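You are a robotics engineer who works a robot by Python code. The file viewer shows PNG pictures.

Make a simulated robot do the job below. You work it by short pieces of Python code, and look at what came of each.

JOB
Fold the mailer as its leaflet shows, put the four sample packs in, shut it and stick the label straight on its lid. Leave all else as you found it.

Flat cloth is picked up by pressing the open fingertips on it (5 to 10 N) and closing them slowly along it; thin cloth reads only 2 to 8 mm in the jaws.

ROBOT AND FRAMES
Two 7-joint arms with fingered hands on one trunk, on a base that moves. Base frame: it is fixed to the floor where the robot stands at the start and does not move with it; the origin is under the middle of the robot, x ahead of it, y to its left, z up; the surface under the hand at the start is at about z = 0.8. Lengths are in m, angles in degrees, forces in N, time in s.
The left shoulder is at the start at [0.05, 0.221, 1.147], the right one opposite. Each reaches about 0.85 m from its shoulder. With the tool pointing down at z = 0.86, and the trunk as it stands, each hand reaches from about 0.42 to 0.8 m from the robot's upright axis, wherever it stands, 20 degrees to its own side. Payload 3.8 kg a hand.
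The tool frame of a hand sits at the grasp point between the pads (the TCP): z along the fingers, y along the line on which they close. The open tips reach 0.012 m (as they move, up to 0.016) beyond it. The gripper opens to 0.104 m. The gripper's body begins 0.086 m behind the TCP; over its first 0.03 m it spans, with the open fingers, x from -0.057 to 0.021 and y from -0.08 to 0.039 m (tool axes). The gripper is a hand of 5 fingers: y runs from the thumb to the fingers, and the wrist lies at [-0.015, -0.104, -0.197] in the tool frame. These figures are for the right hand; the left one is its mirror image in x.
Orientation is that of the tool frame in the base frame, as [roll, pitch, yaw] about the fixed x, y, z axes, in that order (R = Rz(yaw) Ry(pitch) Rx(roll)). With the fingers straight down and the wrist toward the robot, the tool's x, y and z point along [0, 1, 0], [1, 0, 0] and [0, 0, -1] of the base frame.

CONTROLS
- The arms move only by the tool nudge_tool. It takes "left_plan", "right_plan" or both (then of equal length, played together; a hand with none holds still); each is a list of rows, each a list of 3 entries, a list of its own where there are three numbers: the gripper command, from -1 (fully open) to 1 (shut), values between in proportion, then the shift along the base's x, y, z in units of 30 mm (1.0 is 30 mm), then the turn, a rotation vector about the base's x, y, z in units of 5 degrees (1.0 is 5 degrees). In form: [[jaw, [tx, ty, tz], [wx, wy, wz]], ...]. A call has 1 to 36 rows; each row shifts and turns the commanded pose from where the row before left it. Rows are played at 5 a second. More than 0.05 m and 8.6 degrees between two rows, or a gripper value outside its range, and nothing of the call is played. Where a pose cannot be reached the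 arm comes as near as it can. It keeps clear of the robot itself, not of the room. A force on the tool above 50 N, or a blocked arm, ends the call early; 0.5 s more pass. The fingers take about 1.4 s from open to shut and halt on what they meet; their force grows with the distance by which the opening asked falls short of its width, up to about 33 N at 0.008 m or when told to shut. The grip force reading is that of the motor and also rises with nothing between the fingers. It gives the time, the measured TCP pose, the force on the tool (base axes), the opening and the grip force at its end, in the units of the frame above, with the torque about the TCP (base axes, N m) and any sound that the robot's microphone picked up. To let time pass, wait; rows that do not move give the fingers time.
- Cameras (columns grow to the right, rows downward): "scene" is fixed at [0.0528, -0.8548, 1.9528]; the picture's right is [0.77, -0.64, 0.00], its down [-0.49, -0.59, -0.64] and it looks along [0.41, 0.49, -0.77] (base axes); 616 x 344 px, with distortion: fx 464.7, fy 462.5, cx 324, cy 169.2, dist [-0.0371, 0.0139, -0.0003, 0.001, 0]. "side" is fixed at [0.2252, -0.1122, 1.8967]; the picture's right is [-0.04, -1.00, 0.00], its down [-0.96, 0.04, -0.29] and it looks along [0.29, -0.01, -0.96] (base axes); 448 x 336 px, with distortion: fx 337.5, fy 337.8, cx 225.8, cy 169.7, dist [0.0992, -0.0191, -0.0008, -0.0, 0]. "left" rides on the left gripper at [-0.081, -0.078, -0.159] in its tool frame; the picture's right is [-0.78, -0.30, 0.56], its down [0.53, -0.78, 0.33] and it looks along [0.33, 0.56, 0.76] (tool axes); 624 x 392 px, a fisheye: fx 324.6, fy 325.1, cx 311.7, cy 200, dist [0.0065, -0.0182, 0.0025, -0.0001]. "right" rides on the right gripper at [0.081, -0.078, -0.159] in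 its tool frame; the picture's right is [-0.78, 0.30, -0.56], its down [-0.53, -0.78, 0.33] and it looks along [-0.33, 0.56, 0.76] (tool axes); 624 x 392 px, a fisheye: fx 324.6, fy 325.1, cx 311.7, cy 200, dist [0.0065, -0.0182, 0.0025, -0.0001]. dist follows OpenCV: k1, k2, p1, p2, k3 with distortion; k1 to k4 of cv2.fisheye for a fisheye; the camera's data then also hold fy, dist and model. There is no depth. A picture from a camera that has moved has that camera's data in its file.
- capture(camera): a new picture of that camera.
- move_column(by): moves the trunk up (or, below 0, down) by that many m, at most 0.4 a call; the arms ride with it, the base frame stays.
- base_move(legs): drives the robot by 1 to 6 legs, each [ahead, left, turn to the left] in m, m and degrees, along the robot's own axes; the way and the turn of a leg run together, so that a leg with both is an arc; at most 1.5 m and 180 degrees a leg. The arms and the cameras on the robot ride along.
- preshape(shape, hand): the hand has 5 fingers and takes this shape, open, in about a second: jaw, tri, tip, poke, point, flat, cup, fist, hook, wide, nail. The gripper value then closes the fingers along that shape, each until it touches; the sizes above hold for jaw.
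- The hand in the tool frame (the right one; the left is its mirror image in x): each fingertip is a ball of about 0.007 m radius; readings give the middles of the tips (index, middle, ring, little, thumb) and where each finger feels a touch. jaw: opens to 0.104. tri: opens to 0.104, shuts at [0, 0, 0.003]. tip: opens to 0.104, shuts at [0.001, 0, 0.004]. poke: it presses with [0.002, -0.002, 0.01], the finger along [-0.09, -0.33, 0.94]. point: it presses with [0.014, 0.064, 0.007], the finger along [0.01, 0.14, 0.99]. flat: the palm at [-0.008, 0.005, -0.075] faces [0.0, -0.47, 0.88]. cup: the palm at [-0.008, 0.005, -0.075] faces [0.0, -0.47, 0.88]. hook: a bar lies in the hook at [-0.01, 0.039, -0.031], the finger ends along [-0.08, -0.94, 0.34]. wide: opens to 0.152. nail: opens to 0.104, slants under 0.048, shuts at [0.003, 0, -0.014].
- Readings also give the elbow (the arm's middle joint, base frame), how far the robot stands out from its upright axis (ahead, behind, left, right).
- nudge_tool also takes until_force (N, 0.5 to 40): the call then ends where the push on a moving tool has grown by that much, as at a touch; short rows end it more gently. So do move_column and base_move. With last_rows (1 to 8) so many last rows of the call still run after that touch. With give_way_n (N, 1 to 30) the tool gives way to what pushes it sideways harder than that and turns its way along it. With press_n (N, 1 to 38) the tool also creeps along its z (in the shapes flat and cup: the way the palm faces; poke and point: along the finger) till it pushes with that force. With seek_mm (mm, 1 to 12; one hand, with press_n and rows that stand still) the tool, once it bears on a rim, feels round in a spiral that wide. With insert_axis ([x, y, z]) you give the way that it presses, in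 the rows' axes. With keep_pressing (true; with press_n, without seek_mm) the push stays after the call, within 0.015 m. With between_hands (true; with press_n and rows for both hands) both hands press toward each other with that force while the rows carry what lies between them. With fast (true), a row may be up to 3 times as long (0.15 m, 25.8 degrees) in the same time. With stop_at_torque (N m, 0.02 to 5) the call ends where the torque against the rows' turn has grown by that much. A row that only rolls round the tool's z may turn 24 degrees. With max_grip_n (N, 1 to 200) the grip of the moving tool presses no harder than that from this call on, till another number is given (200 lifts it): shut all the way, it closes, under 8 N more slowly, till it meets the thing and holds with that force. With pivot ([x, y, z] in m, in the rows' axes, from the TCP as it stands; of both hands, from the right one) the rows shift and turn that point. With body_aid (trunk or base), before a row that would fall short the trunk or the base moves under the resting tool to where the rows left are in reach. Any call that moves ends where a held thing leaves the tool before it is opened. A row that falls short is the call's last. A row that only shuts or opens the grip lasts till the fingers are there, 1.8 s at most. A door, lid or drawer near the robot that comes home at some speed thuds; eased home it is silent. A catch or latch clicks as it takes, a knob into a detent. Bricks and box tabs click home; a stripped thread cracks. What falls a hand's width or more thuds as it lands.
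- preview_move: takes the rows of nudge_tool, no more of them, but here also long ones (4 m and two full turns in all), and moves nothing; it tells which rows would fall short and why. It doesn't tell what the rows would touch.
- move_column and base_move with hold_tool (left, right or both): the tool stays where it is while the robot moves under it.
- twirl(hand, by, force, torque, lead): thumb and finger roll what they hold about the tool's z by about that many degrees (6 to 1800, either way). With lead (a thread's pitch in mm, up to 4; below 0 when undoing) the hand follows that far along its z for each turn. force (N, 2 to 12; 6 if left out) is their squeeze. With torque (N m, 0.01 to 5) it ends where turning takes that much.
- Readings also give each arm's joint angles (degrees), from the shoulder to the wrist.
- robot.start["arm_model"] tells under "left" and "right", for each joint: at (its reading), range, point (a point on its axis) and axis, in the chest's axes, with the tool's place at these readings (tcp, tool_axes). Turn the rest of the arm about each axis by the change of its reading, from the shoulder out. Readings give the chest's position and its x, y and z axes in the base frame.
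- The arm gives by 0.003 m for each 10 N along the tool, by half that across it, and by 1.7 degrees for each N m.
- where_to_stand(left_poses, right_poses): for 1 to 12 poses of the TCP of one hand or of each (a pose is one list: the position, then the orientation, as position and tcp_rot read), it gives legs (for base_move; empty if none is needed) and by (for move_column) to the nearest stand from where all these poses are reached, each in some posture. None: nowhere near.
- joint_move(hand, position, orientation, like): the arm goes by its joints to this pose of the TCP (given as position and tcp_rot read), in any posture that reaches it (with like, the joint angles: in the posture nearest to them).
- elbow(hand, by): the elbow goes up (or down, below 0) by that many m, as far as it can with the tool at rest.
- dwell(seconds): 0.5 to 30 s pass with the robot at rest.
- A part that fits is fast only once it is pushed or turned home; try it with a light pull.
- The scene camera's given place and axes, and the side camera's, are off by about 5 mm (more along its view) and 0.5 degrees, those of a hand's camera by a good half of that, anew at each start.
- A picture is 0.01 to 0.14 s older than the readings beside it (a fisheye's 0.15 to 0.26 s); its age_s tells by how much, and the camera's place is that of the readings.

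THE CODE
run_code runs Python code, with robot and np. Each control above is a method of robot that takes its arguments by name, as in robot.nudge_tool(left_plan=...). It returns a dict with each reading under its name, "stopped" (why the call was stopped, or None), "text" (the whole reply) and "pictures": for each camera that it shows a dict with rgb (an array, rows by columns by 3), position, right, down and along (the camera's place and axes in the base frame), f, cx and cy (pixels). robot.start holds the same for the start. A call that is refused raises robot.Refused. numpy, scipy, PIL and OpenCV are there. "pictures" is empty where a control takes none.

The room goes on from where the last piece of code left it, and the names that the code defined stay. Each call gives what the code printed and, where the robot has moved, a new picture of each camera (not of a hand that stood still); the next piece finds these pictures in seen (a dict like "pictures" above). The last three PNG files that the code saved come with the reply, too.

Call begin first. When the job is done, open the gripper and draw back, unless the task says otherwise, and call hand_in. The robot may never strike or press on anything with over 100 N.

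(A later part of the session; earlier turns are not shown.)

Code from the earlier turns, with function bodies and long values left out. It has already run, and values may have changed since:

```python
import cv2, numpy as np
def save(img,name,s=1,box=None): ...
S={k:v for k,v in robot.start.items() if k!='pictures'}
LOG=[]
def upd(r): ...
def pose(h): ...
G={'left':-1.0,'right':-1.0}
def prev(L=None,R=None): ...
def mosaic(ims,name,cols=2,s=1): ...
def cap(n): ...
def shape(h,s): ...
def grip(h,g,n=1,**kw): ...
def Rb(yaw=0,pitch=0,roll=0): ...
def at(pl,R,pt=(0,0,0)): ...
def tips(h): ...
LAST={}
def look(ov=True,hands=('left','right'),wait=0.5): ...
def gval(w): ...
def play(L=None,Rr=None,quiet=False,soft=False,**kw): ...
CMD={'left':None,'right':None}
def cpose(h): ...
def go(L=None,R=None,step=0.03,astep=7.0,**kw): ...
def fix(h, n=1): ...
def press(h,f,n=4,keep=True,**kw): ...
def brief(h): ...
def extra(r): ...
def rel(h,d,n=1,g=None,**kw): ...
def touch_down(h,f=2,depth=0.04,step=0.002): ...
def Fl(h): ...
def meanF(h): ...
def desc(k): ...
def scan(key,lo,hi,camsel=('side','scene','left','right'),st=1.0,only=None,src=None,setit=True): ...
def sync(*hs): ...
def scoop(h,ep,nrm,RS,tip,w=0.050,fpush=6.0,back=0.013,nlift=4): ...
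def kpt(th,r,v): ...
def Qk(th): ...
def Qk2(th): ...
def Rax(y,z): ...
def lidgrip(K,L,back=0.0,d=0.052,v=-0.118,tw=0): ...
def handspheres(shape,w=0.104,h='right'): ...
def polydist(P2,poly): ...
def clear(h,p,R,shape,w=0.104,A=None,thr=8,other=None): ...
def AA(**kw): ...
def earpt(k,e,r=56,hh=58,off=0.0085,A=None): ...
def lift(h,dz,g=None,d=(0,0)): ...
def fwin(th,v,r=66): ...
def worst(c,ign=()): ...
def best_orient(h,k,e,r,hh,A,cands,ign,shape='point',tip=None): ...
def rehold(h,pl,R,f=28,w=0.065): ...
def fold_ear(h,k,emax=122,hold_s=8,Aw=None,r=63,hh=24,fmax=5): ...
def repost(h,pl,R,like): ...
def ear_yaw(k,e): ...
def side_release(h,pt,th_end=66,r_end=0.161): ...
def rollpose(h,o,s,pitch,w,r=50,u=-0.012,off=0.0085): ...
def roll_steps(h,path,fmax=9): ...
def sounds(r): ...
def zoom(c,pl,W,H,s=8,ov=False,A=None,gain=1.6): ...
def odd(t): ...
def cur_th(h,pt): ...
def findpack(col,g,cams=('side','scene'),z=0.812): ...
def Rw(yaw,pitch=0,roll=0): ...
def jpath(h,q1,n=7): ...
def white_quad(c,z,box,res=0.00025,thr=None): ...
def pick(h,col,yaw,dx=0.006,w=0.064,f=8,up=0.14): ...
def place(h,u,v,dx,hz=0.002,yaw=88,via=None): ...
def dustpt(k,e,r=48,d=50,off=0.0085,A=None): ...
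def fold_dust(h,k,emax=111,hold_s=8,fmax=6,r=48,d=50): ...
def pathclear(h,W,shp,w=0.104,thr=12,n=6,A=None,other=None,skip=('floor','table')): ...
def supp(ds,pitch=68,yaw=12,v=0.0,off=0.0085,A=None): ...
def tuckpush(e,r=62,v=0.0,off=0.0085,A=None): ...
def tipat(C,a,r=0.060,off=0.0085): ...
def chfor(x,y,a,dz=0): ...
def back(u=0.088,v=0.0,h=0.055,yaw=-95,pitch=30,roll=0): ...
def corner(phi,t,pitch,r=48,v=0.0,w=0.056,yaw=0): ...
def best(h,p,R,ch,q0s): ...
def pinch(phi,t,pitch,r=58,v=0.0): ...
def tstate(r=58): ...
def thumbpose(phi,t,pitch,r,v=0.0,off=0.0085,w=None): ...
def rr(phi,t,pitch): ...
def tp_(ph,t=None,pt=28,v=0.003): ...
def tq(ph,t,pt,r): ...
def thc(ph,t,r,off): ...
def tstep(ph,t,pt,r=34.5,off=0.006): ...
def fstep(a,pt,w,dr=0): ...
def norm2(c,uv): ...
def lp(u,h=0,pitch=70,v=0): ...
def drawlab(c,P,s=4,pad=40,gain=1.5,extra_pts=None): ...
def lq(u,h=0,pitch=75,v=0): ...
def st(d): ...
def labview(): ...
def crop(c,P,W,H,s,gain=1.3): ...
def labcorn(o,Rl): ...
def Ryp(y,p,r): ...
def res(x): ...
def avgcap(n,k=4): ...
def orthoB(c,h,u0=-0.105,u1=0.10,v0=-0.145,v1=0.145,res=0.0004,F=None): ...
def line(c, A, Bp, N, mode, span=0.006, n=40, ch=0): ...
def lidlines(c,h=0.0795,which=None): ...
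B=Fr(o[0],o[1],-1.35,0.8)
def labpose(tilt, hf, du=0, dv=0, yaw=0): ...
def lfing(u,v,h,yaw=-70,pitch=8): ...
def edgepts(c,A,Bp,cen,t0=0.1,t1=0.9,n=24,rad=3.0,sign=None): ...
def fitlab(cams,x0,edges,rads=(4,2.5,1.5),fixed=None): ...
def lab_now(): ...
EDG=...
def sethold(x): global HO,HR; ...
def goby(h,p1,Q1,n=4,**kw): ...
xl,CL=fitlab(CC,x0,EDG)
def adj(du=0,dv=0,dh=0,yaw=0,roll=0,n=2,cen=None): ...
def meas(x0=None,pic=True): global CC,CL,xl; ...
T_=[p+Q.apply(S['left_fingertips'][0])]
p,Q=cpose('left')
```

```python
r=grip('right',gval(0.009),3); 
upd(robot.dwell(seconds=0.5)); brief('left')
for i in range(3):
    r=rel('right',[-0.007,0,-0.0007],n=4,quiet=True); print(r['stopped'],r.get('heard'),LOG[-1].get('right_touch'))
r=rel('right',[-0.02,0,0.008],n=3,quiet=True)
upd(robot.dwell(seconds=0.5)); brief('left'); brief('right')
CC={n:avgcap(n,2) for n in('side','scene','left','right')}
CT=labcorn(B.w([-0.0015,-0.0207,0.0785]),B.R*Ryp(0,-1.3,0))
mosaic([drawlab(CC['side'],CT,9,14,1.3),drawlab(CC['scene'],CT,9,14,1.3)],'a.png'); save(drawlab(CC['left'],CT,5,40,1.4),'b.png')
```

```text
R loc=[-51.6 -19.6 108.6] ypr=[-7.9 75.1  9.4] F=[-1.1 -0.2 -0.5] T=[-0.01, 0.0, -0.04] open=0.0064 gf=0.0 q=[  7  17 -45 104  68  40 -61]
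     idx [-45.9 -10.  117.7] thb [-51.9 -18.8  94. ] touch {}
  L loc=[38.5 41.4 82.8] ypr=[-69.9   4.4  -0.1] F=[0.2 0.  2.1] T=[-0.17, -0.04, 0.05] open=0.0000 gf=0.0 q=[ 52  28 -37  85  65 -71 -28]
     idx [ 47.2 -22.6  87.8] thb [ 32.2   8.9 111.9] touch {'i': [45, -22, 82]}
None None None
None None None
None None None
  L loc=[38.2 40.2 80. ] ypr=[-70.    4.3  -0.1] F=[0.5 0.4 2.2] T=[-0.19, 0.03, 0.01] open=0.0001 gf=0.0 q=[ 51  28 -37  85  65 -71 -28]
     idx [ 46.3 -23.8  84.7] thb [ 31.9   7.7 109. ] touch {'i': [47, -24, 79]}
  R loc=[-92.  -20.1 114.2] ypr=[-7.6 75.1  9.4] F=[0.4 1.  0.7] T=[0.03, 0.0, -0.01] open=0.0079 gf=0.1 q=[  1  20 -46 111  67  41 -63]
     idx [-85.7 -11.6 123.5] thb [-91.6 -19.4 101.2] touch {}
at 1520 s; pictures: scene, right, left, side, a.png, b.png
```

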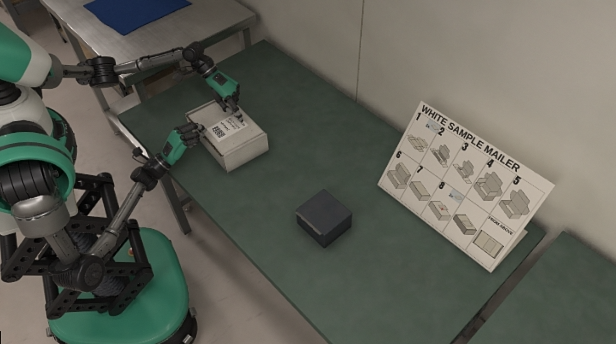

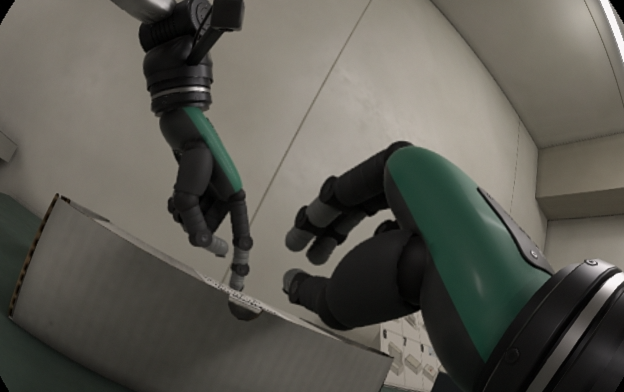

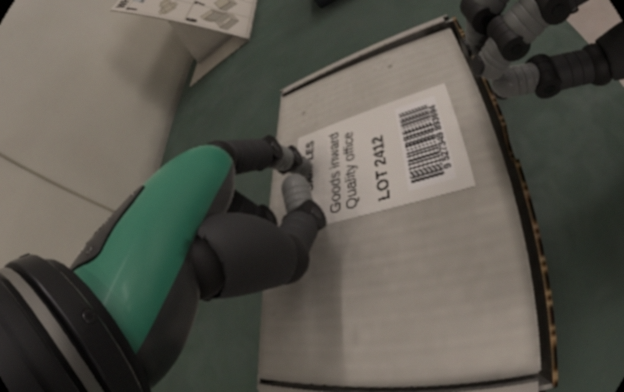

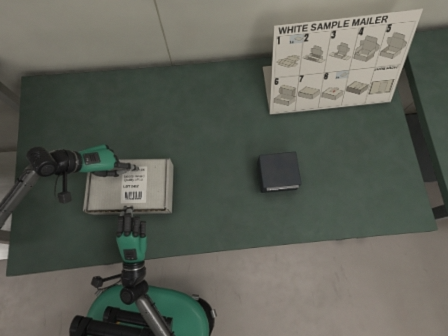

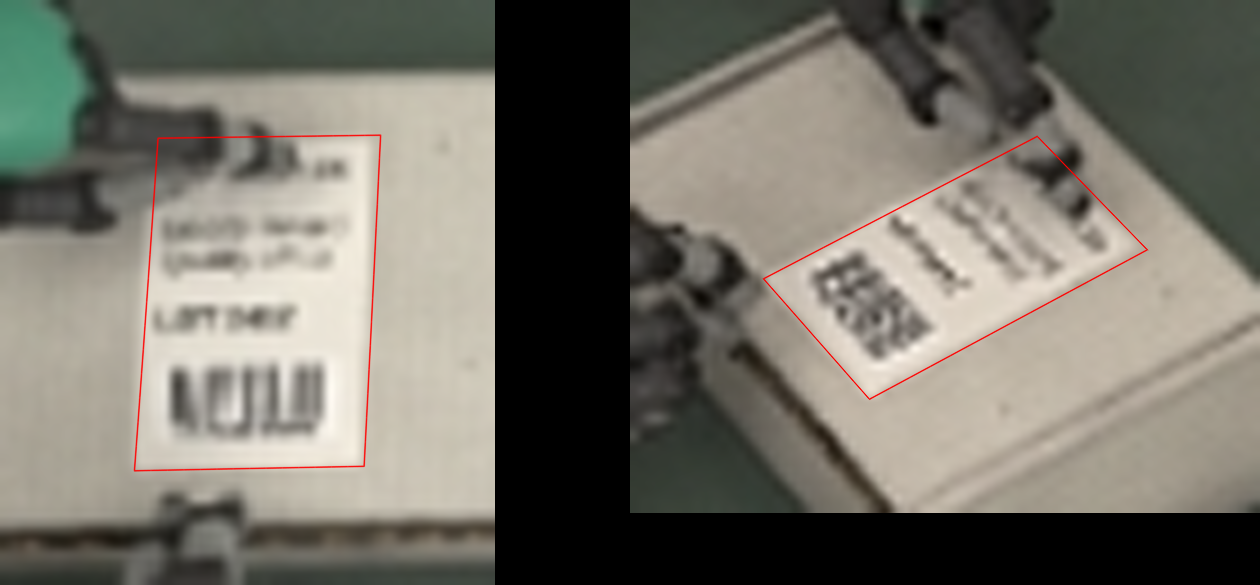

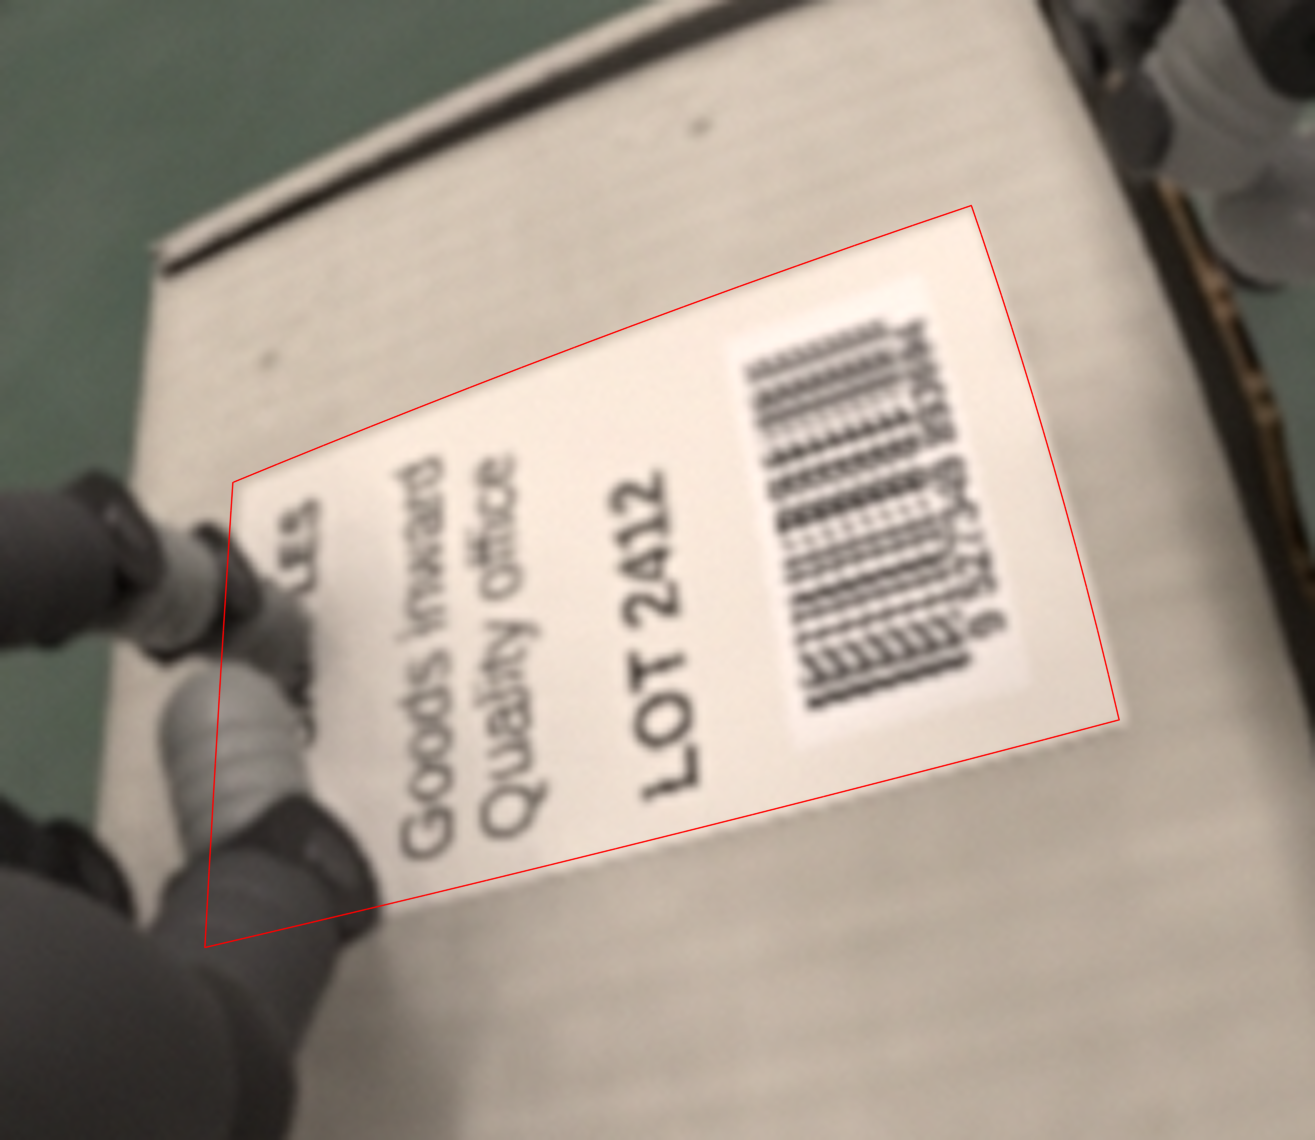

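```python
p,Q=cpose('right')
W=[(p+[-0.01,-0.03,0.04],Rb(0,70),None),(np.array([0.42,-0.05,0.98]),Rb(0,55),gval(0.06))]
x=prev(R=W)
if 'would fall short' not in x['text']: go(R=W,step=0.02,quiet=True)
r=press('left',8,8,keep=False); upd(robot.dwell(seconds=1.0))
def dab(u,v,f=8,t=1.2):
    go(L=[(*lfing(u/1000,v/1000,0.098,-70,2),None)],step=0.02,quiet=True); upd(robot.dwell(seconds=0.5))
    r=touch_down('left',f,0.026,0.002); h1=r.get('heard')
    r=upd(robot.dwell(seconds=t)); print((u,v),'tip',np.round(tips('left')[0]*1000,1),'F',np.round(B.R.inv().apply(r['left_mean force']),1),h1,r.get('heard'))
    lift('left',0.014)
lift('left',0.014)
dab(-2,-20.5,9,2.0)
CC={n:avgcap(n,2) for n in('side','scene','left','right')}
mosaic([drawlab(CC['side'],CT,9,14,1.3),drawlab(CC['scene'],CT,9,14,1.3)],'a.png'); save(drawlab(CC['left'],CT,5,40,1.4),'b.png')
```

```text
every row is in reach
right fingertips at the last pose, as now bent (base frame): [[0.43, -0.042, 0.986], [0.429, -0.059, 0.986], [0.37, -0.075, 1.005], [0.364, -0.086, 1.007], [0.415, -0.051, 0.968]]
  L loc=[39.1 39.8 80.9] ypr=[-70.    4.9   0.1] F=[-0.4  2.7  7.6] T=[-0.46, -0.04, -0.03] open=0.0961 gf=0.0 q=[ 51  28 -36  85  65 -70 -29]
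     idx [ 47.4 -22.7  86.2] thb [ 32.6   7.5 110.2] touch {'i': [48, -26, 81]}
  STOPPED stopped in row 13 (left hand): the force on the tool changed by as much as was asked; the 
(-2, -20.5) tip [ -4.6 -21.6  83.4] F [-0.7 -0.3  3. ] None None
at 1536 s; pictures: scene, right, left, side, a.png, b.png
```

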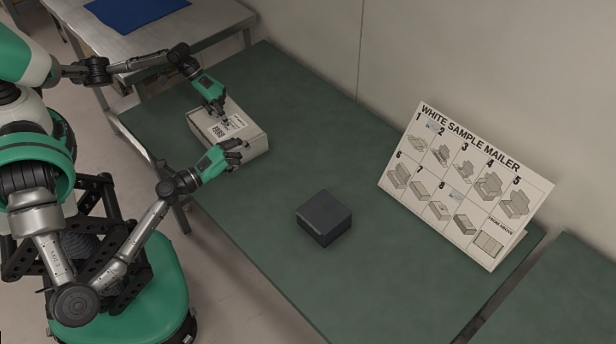

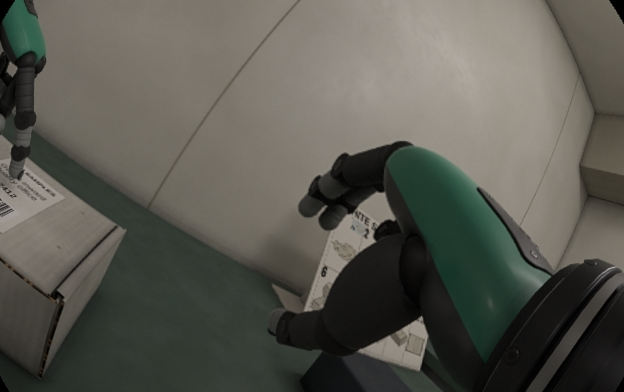

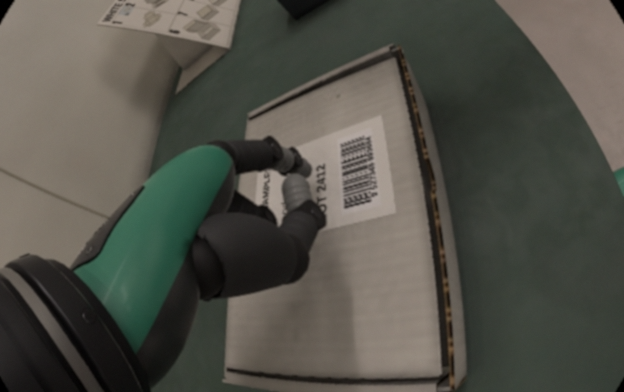

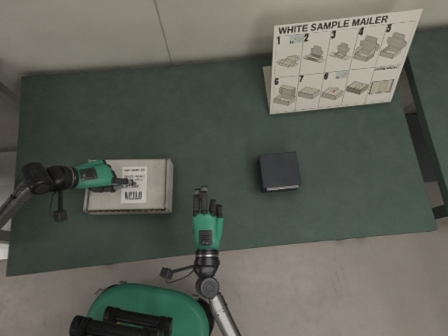

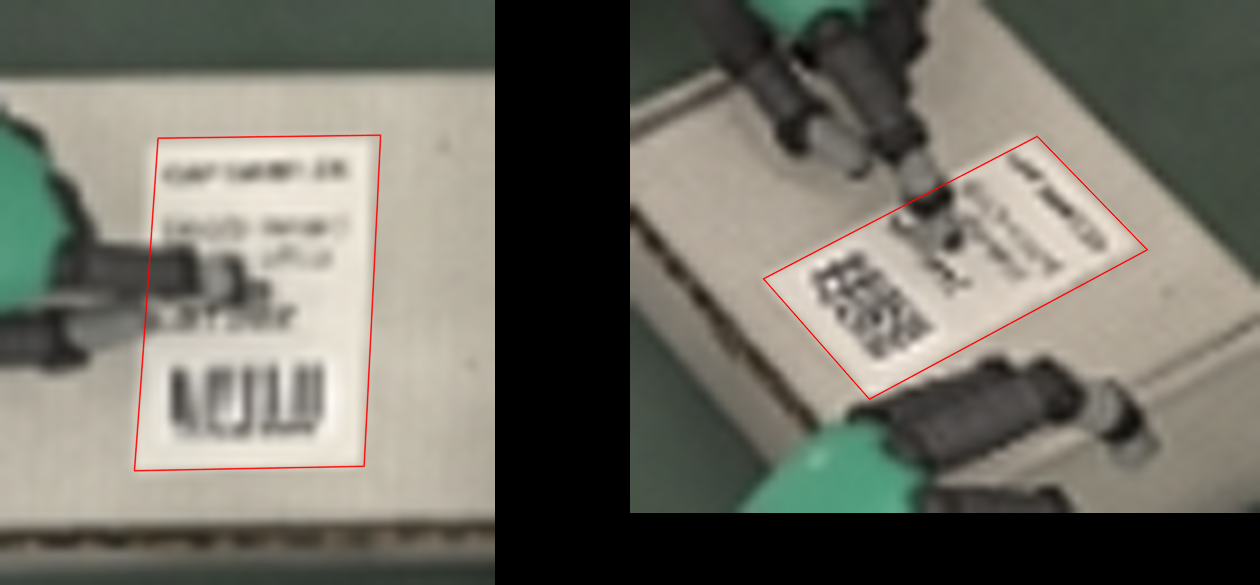

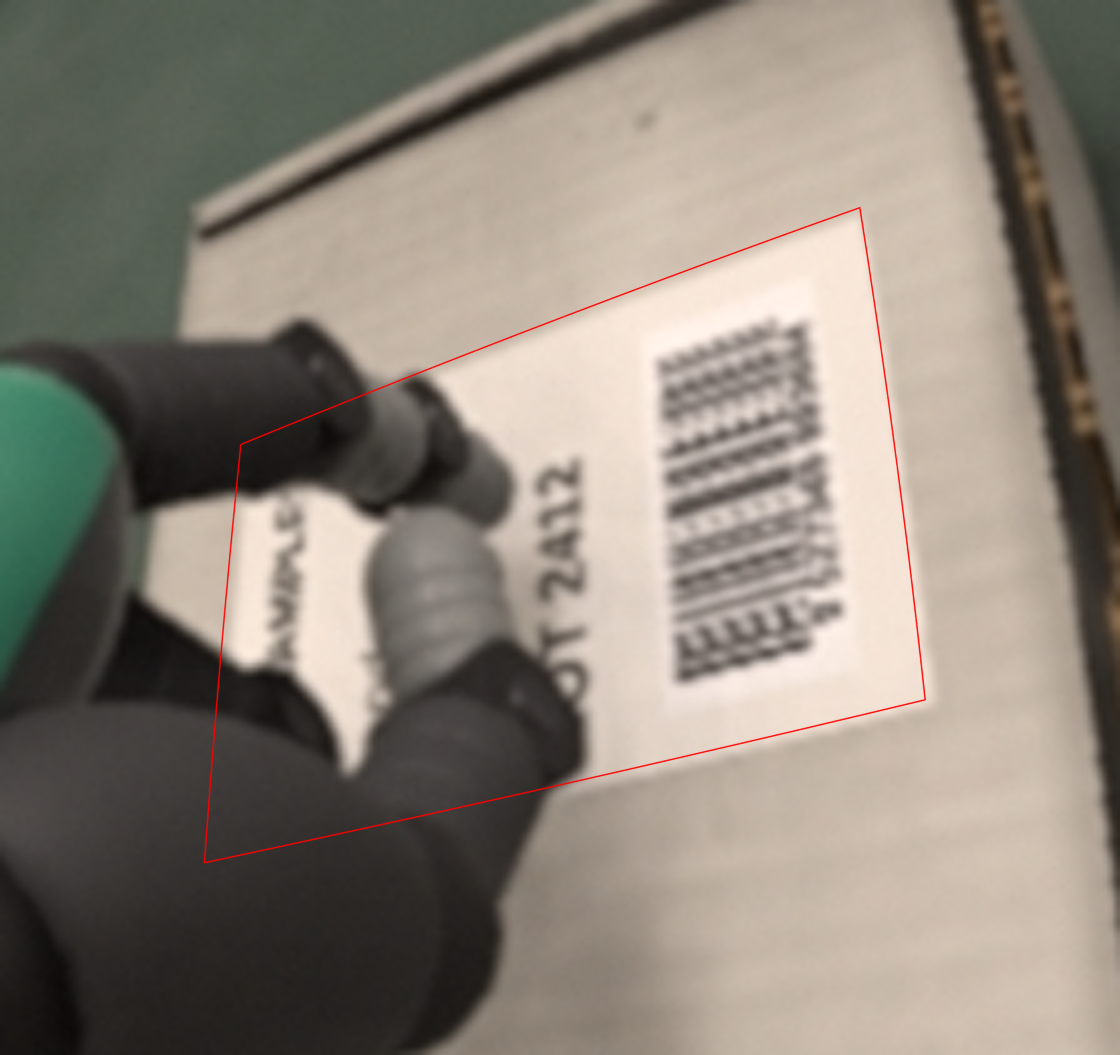

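```python
def dab(u,v,f=10):
    go(L=[(*lfing(u/1000,v/1000,0.096,-70,-3),None)],step=0.02,quiet=True); upd(robot.dwell(seconds=0.5))
    p,Q=cpose('left'); r=go(L=[(p-[0,0,0.009],None,None)],step=0.003,quiet=True)
    CMD['left']=None; r=play([[G['left'],[0,0,0],[0,0,0]]]*10,None,quiet=True,press_n=f)
    print((u,v),'tip',np.round(tips('left')[0]*1000,1),'F',np.round(B.R.inv().apply(r.get('left_mean force',S['left_contact_force'])),1),np.round(Fl('left'),1),r.get('heard'))
    lift('left',0.014)
x=prev(L=[(*lfing(u/1000,v/1000,0.084,-70,-3),None) for u,v in[(-2,-20),(45,8),(45,-48),(-48,-48),(-48,8)]])
if 'would fall short' not in x['text']:
    for u,v in[(-1,-20),(-25,-20),(-48,-20),(-48,8),(-1,8),(45,8),(23,-20),(45,-48),(-1,-48),(-48,-48)]: dab(u,v)
    go(L=[(*lfing(-0.02,0.0,0.13,-70,0),None),(*lfing(0.07,0.05,0.17,-80,5),None)],step=0.02)
    upd(robot.dwell(seconds=0.6)); CC={n:avgcap(n,3) for n in('side','scene','left','right')}
    mosaic([drawlab(CC['side'],CT,9,14,1.3),drawlab(CC['scene'],CT,9,14,1.3)],'a.png'); save(drawlab(CC['left'],CT,5,60,1.4),'b.png')
```

```text
every row is in reach
left fingertips at the last pose, as now bent (base frame): [[0.45, 0.192, 0.882], [0.451, 0.263, 0.943], [0.464, 0.27, 0.949], [0.476, 0.274, 0.953], [0.437, 0.22, 0.911]]
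(-1, -20) tip [ -4.6 -22.4  84.8] F [-0.4  2.4  7.8] [0.1 3.1 9. ] None
(-25, -20) tip [-26.1 -21.6  85.2] F [-0.7  2.6  7.9] [0.7 2.4 9. ] None
(-48, -20) tip [-45.  -21.9  83.4] F [-0.9  2.6  7.8] [-1.1  2.1 10.3] None
(-48, 8) tip [-52.    4.1  82.4] F [-0.6  2.6  7.6] [-0.8  3.8 10. ] None
(-1, 8) tip [-2.6  7.6 85.1] F [-0.4  2.4  7.8] [-1.7  3.3  9.2] None
(45, 8) tip [45.   7.1 85.3] F [-1.2  2.4  8.4] [-1.2  3.2 10.6] None
(23, -20) tip [ 21.3 -21.5  84.5] F [-0.3  2.1  8.1] [0.3 1.6 8.7] None
(45, -48) tip [ 43.5 -49.3  86.8] F [-1.5  2.7  8. ] [-1.1  2.9  9.9] None
(-1, -48) tip [ -2.5 -50.4  84.6] F [-0.7  2.3  7.9] [-0.3  3.   9.3] None
(-48, -48) tip [-49.3 -50.   83.5] F [-0.6  2.4  7.7] [-1.4  2.7  9. ] None
  L loc=[ 70.5 116.9 161.7] ypr=[-80.    5.2   0.3] F=[-0.8  0.3  0.3] T=[-0.01, -0.02, 0.01] open=0.0001 gf=0.1 q=[ 61  31 -29  75  78 -86 -46]
     idx [ 67.2  53.9 166.7] thb [ 58.4  86.3 191.1] touch {}
at 1607 s; pictures: scene, left, side, a.png, b.png
```

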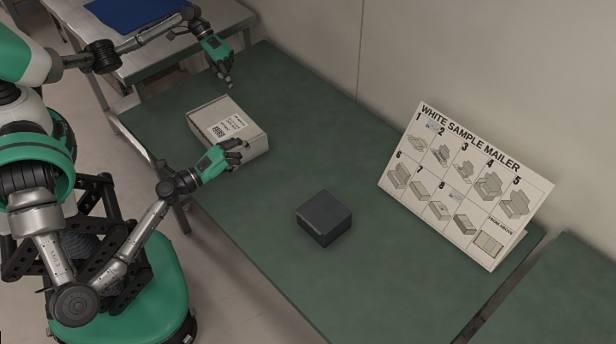

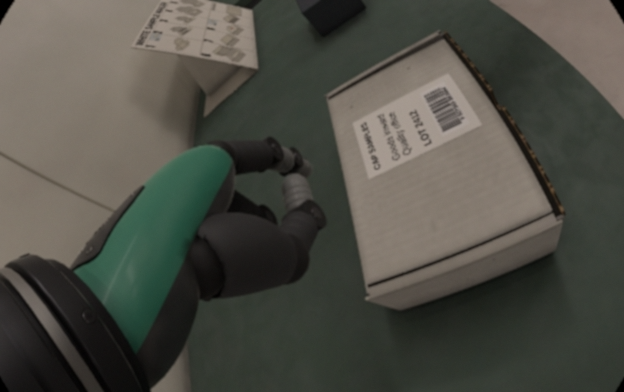

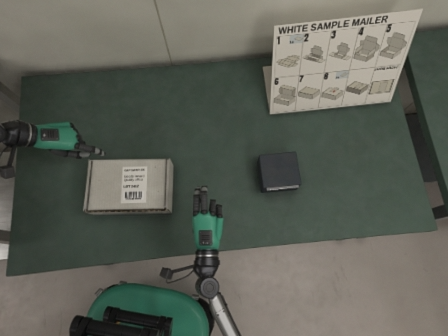

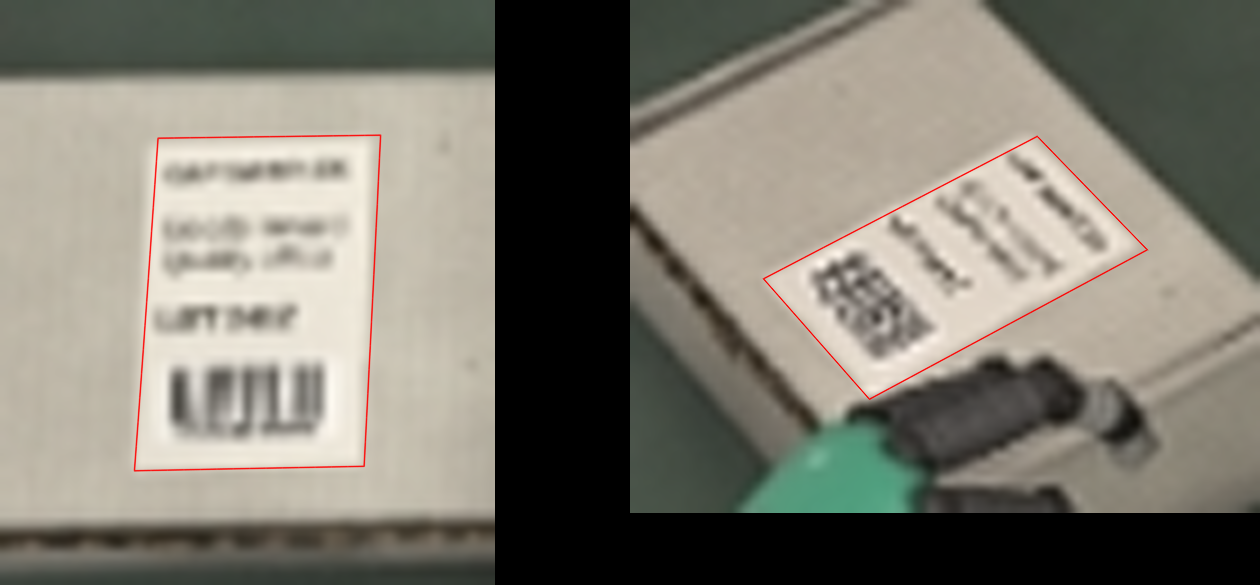

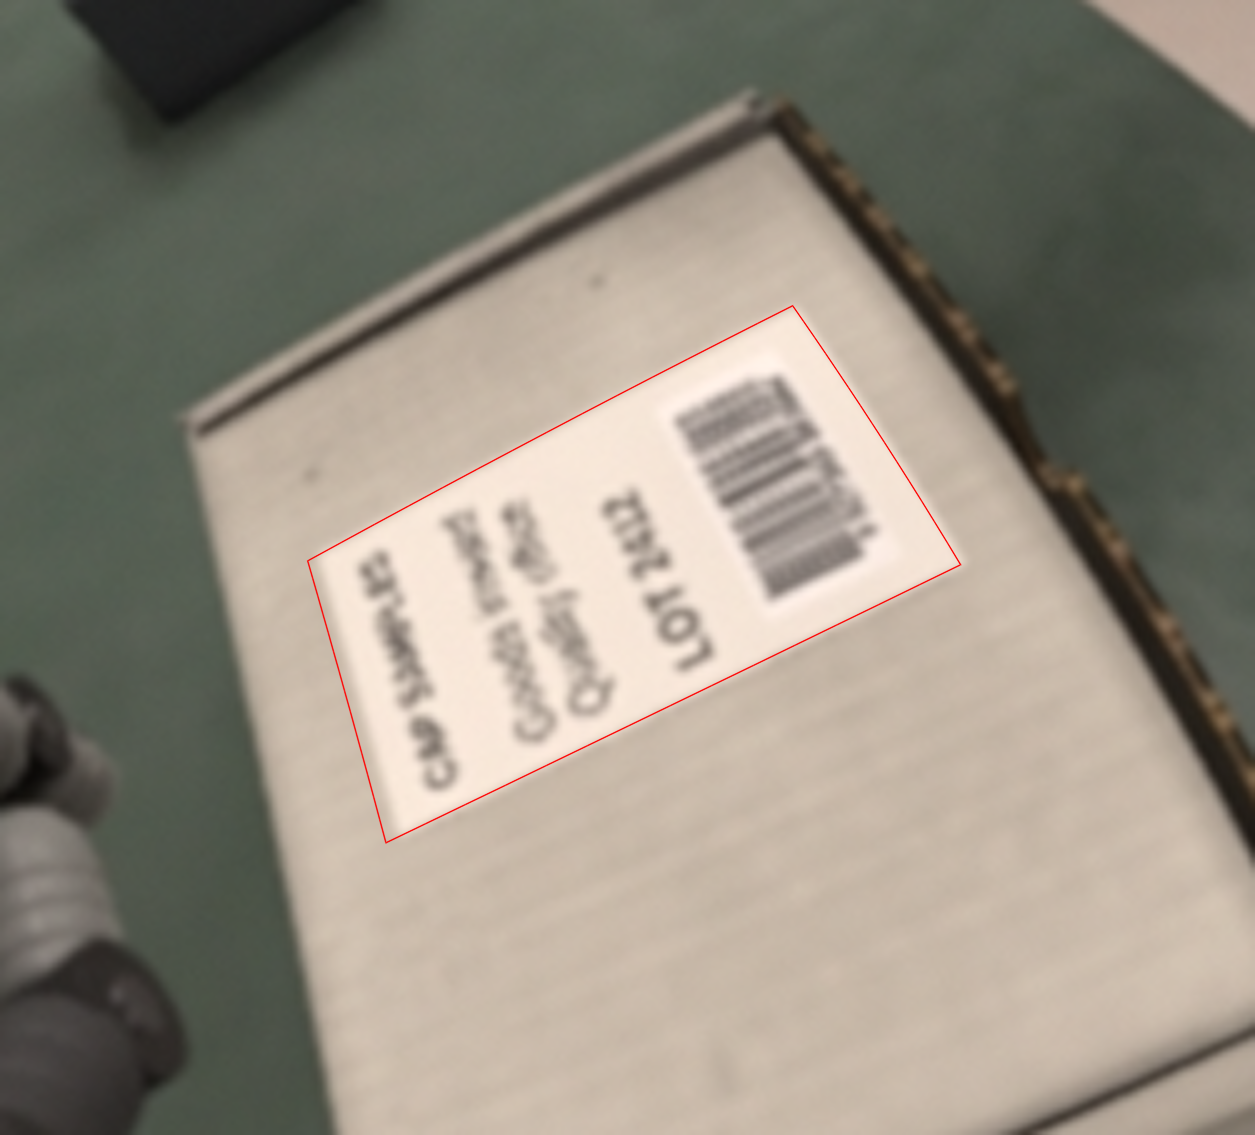

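```python
def labvslid(c,h=0.0783):
    U=B.R.apply([1,0,0]); V=B.R.apply([0,1,0]); o={}
    hh=lambda u: 0.0783+u*0.018
    def L(a,b,N,mode,span=0.005):
        r=line(c,B.w([*a,hh(a[0])]),B.w([*b,hh(b[0])]),N,mode,span); return r[0]*1000,r[1]
    bk=L((0.0786,-0.1),(0.0786,0.1),U,'fall'); fr=L((-0.0784,-0.1),(-0.0784,0.1),U,'rise')
    lf=L((0.0555,-0.052),(0.0555,0.011),U,'fall'); ln=L((-0.0605,-0.052),(-0.0605,0.011),U,'rise'); ll=L((-0.052,0.018),(0.048,0.018),V,'fall'); lr=L((-0.052,-0.058),(0.048,-0.058),V,'rise')
    gl=L((-0.065,0.114),(0.065,0.114),V,'dark'); gr=L((-0.065,-0.114),(0.065,-0.114),V,'dark')
    print('lid du %.1f yaw %.2f | label centre u %.1f v %.1f | label yaw to lid: sides %.2f ends %.2f'%((bk[0]+fr[0])/2,-(bk[1]+fr[1])/2,-2.5+(lf[0]+ln[0])/2-0.1-(bk[0]+fr[0])/2,-20+(ll[0]+lr[0])/2-(gl[0]+gr[0])/2,(ll[1]+lr[1])/2+(bk[1]+fr[1])/2,-(lf[1]+ln[1])/2+(bk[1]+fr[1])/2))
labvslid(CC['left']); labvslid(CC['side'])
go(L=[(*lfing(-0.001,-0.019,0.12,-70,-3),None),(*lfing(-0.001,-0.019,0.095,-70,-3),None)],step=0.02,quiet=True); upd(robot.dwell(seconds=0.5))
touch_down('left',1.0,0.016,0.001); print(np.round(meanF('left'),1))
CMD['left']=None; r=play([[G['left'],[0,0,0],[0,0,0]]]*5+[[G['left'],[0.025,0,0],[0,0,0]]]*8,None,quiet=True,press_n=2.2); print('F',np.round(Fl('left'),1),np.round(tips('left')[0]*1000,1))
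lift('left',0.014)
go(L=[(*lfing(0.07,0.05,0.17,-80,5),None)],step=0.02,quiet=True); upd(robot.dwell(seconds=0.6)); C2={n:avgcap(n,3) for n in('side','scene','left')}
labvslid(C2['left']); labvslid(C2['side'])
mosaic([np.clip(orthoB(k['left'],0.0783)[0]*1.4,0,255).astype(np.uint8) for k in(CC,C2)],'a.png')
```

```text
lid du -0.8 yaw -0.49 | label centre u -2.5 v -18.7 | label yaw to lid: sides 0.12 ends 0.78
lid du 0.4 yaw -0.26 | label centre u -2.7 v -19.2 | label yaw to lid: sides 1.50 ends 0.78
  STOPPED stopped in row 12 (left hand): the force on the tool changed by as much as was asked; the 
[0.2 0.2 1.6]
F [-0.4  0.6  2.7] [  1.6 -17.9  86.6]
lid du 0.1 yaw -0.04 | label centre u -2.3 v -18.7 | label yaw to lid: sides 0.24 ends 0.86
lid du 0.4 yaw -0.25 | label centre u -2.7 v -19.2 | label yaw to lid: sides 1.52 ends 0.81
at 1619 s; pictures: scene, side, a.png
```

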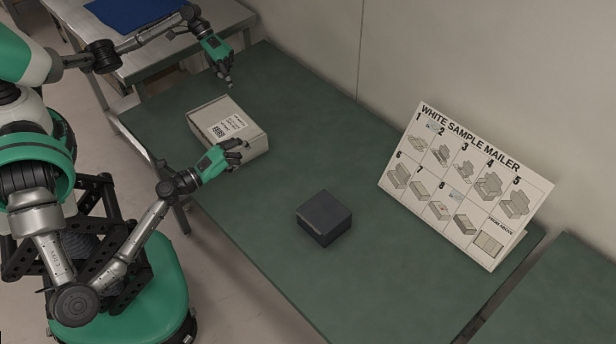

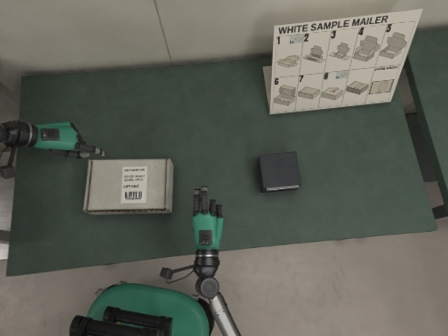

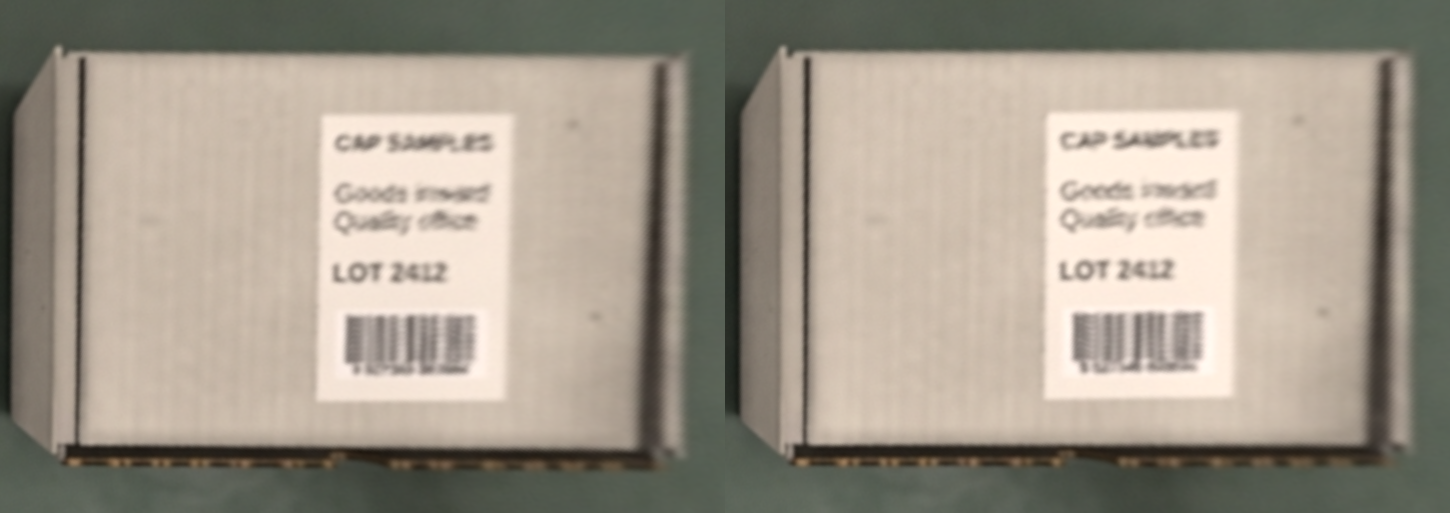

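```python
go(L=[(*lfing(-0.004,-0.019,0.12,-70,-3),None),(*lfing(-0.004,-0.019,0.095,-70,-3),None)],step=0.02,quiet=True); upd(robot.dwell(seconds=0.5))
touch_down('left',1.0,0.016,0.001)
CMD['left']=None; r=play([[G['left'],[0,0,0],[0,0,0]]]*6,None,quiet=True,press_n=3); print('F',np.round(Fl('left'),1),np.round(tips('left')[0]*1000,1))
for i in range(3):
    r=play([[G['left'],[0.04,0,0],[0,0,0]]]*4,None,quiet=True,press_n=3); print('F',np.round(Fl('left'),1),np.round(tips('left')[0]*1000,1),LOG[-1].get('left_touch'))
lift('left',0.014)
go(L=[(*lfing(0.07,0.05,0.17,-80,5),None)],step=0.02,quiet=True); upd(robot.dwell(seconds=0.6)); C3={n:avgcap(n,3) for n in('side','scene','left')}
mosaic([np.clip(orthoB(k['left'],0.0783)[0]*1.4,0,255).astype(np.uint8) for k in(C2,C3)],'a.png')
mosaic([np.clip(orthoB(k['side'],0.0783)[0]*1.4,0,255).astype(np.uint8) for k in(C2,C3)],'b.png')
labvslid(C3['left']); labvslid(C3['side'])
```

```text
STOPPED stopped in row 13 (left hand): the force on the tool changed by as much as was asked; the 
F [-0.7  1.6  1.9] [ -5.3 -18.3  83.7]
F [-2.5  0.3  2.9] [ -3.6 -18.   84.1] [[-0.0139, 0.0645, 0.0058], None, None, None, None]
F [-0.5  0.8  3.4] [  2.1 -19.4  85.4] [[-0.0121, 0.0671, 0.0047], None, None, None, None]
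F [-0.8 -1.   2.1] [  8.9 -16.7  84.8] [[-0.012, 0.0658, 0.0045], None, None, None, None]
lid du 0.4 yaw -0.04 | label centre u -2.2 v -18.7 | label yaw to lid: sides 0.21 ends 0.82
lid du 0.4 yaw -0.26 | label centre u -2.7 v -19.2 | label yaw to lid: sides 1.58 ends 0.72
at 1633 s; pictures: scene, side, a.png, b.png
```

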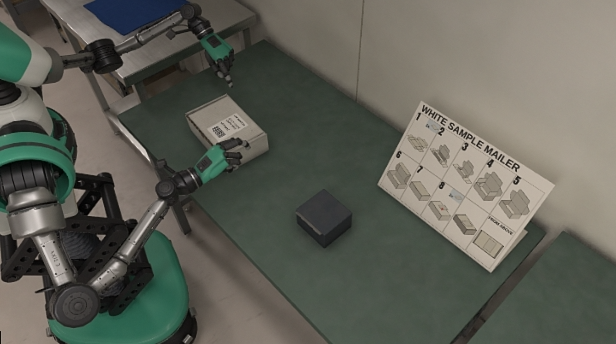

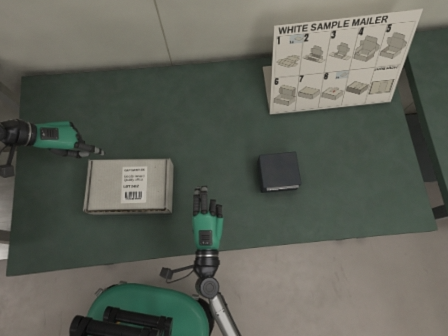

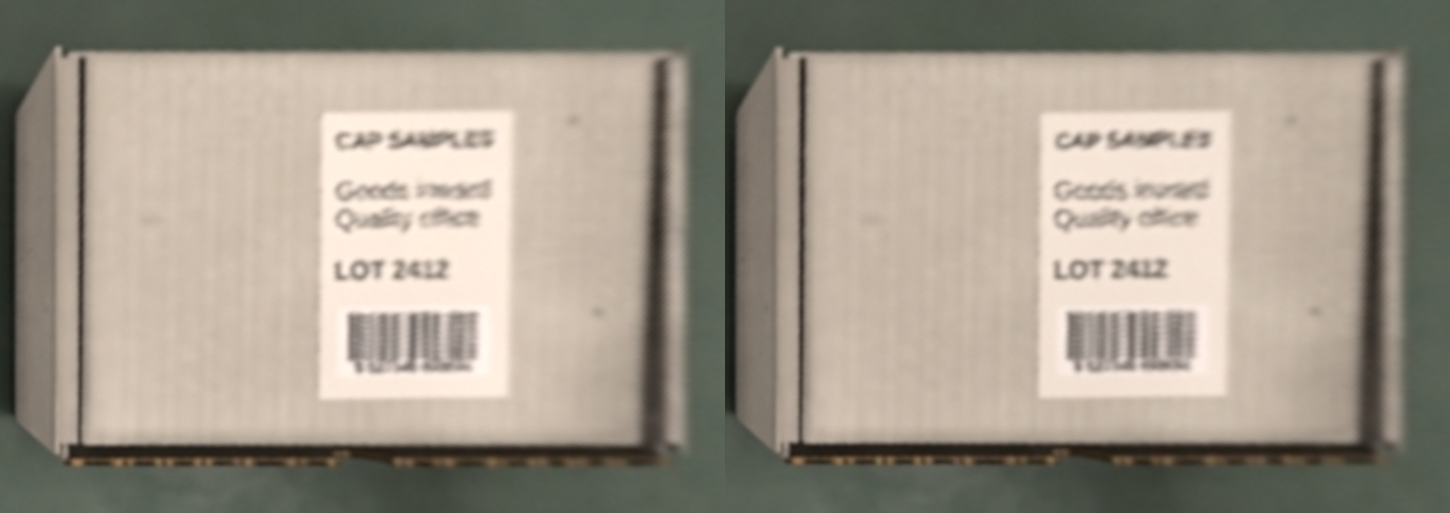

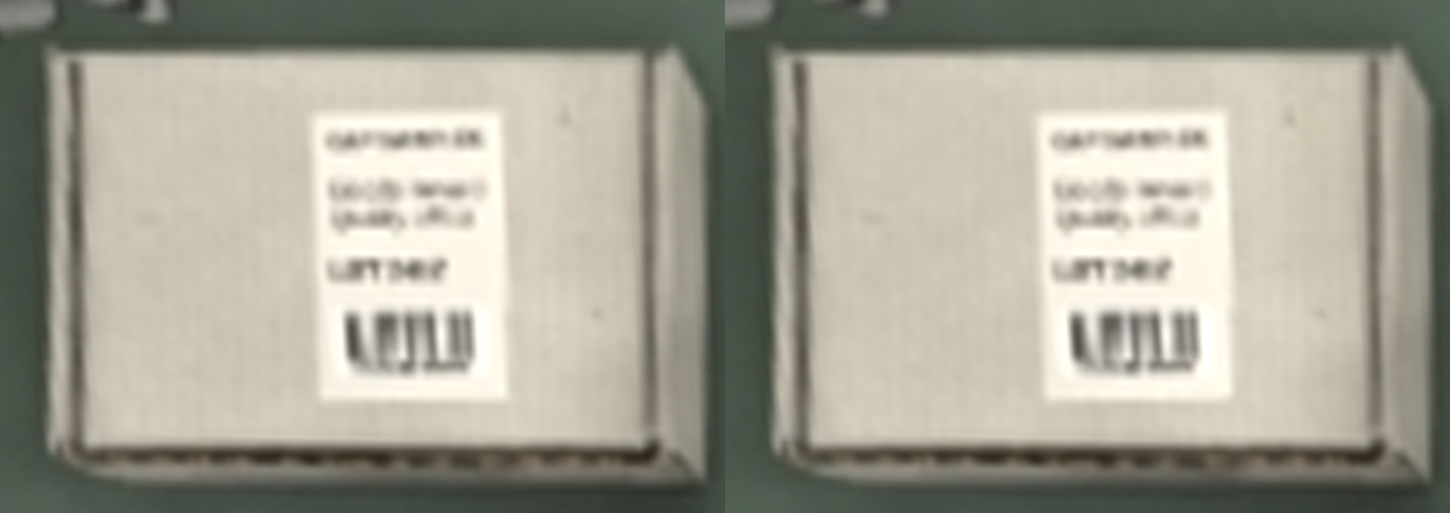

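```python
def frontgap(c):
    U=B.R.apply([1,0,0]); im,us,vs=orthoB(c,0.0785,u0=-0.10,u1=-0.06,v0=-0.10,v1=0.10,res=0.0002)
    m=(np.abs(vs)>0.02); o=(im[...,0]-im[...,2])[:,m].mean(1)/(im[...,0][:,m].mean(1)+10); 
    return round(us[np.argmax(o)]*1000,1)
print('front wall top edge at u',frontgap(C3['left']))
shape('right','point')
def rfing(u,v,h,pitch=55,yaw=5):
    Q=Rb(yaw,pitch); return at([u,v,h],Q,[0.0129,0.0625,0.0]),Q
WR=[(*rfing(-0.13,-0.05,0.16),None),(*rfing(-0.115,0.035,0.10),None),(*rfing(-0.102,0.035,0.068),None),(*rfing(-0.086,0.035,0.068),None)]
for pt in(40,50,55,65): print(pt,clear('right',*rfing(-0.086,0.035,0.068,pt),'point',thr=12),np.round(rfing(-0.086,0.035,0.068,pt)[0]+Rb(5,pt).apply([-0.015,-0.104,-0.197]),3))
WL=[(*lfing(0.0,0.045,0.12,-75,-2),None),(*lfing(0.0,0.045,0.094,-75,-2),None)]
x=prev(R=WR); x=prev(L=WL)
```

```text
front wall top edge at u -83.4
right point 0.0 [[0.0153, 0.0657, -0.0021], [-0.0083, -0.0086, -0.0561], [-0.0243, -0.0107, -0.0557], [-0.0379, -0.011, -0.0606], [0.0194, 0.0331, -0.0268]]
40 {'i-F': 1, 'itip-F': -7, 'itip-lid': 4, 'itip-tuck': 1} [0.163 0.175 0.912]
50 {'i-F': 3, 'itip-F': -7, 'itip-lid': 4, 'itip-tuck': 1} [0.159 0.175 0.867]
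55 {'i-F': 4, 'itip-F': -8, 'itip-lid': 4, 'itip-tuck': 1, 'wrist-table': -5} [0.16  0.175 0.845]
65 {'i-F': 5, 'itip-F': -8, 'itip-lid': 4, 'itip-tuck': 1, 'palm-table': -1, 'wrist-table': -50, 'cam-table': -21, 'T-table': 3} [0.168 0.176 0.8  ]
every row is in reach
right fingertips at the last pose, as now bent (base frame): [[0.415, 0.22, 0.873], [0.33, 0.192, 0.843], [0.329, 0.176, 0.841], [0.326, 0.162, 0.844], [0.375, 0.223, 0.86]]
every row is in reach
left fingertips at the last pose, as now bent (base frame): [[0.499, 0.226, 0.892], [0.507, 0.297, 0.951], [0.521, 0.303, 0.957], [0.533, 0.306, 0.961], [0.489, 0.256, 0.92]]
at 1635 s; pictures: scene, right, side
```

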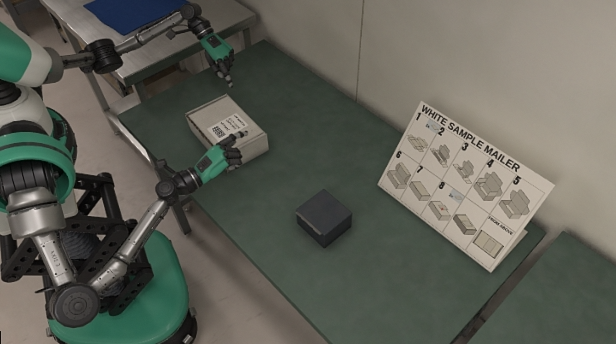

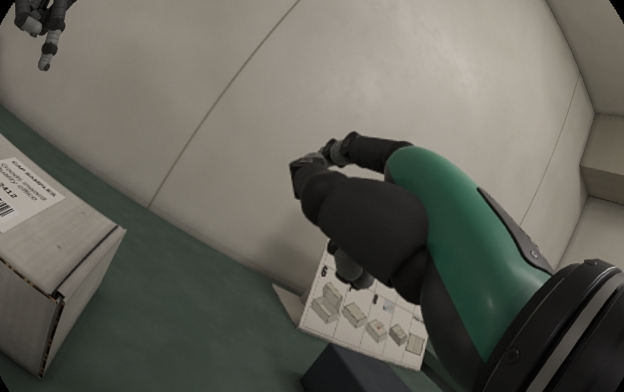

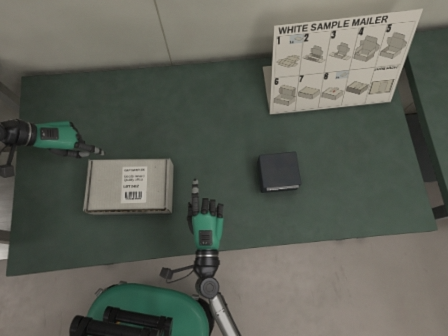

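```python
WR=[(*rfing(-0.12,-0.10,0.20,50,10),None),(*rfing(-0.115,0.035,0.11,45,15),None),(*rfing(-0.10,0.035,0.066,45,15),None)]
print(pathclear('right',WR,'point',thr=15))
x=prev(R=WR)
if 'would fall short' not in x['text']:
    go(L=WL,step=0.02,quiet=True); touch_down('left',1.2,0.016,0.001); press('left',14,10)
    go(R=WR,step=0.02,quiet=True); fix('right')
    for i in range(12):
        rel('right',[0.0015,0,0],quiet=True); F=meanF('right'); print(np.round(B.l(pose('right')[0]+pose('right')[1].apply([0.0129,0.0625,0]))*1000,1),np.round(F,1),LOG[-1].get('right_touch') is not None)
        if F[0]<-3.8: break
    look(ov=False,wait=0)
```

```text
{'itip-F': 6, 'itip-tuck': 15}
right hand would fall short: row 1 (row 1: joint 4 at its end (1 is at the shoulder); short by 0.026 m and 2.0 degrees; another posture of the arm reaches the last pose; with body_aid the robot looks for a place from which the rows are in reach)
right fingertips at the last pose, as now bent (base frame): [[0.401, 0.221, 0.871], [0.319, 0.177, 0.856], [0.32, 0.161, 0.854], [0.32, 0.148, 0.858], [0.36, 0.216, 0.865]]
at 1635 s; pictures: scene, side
```

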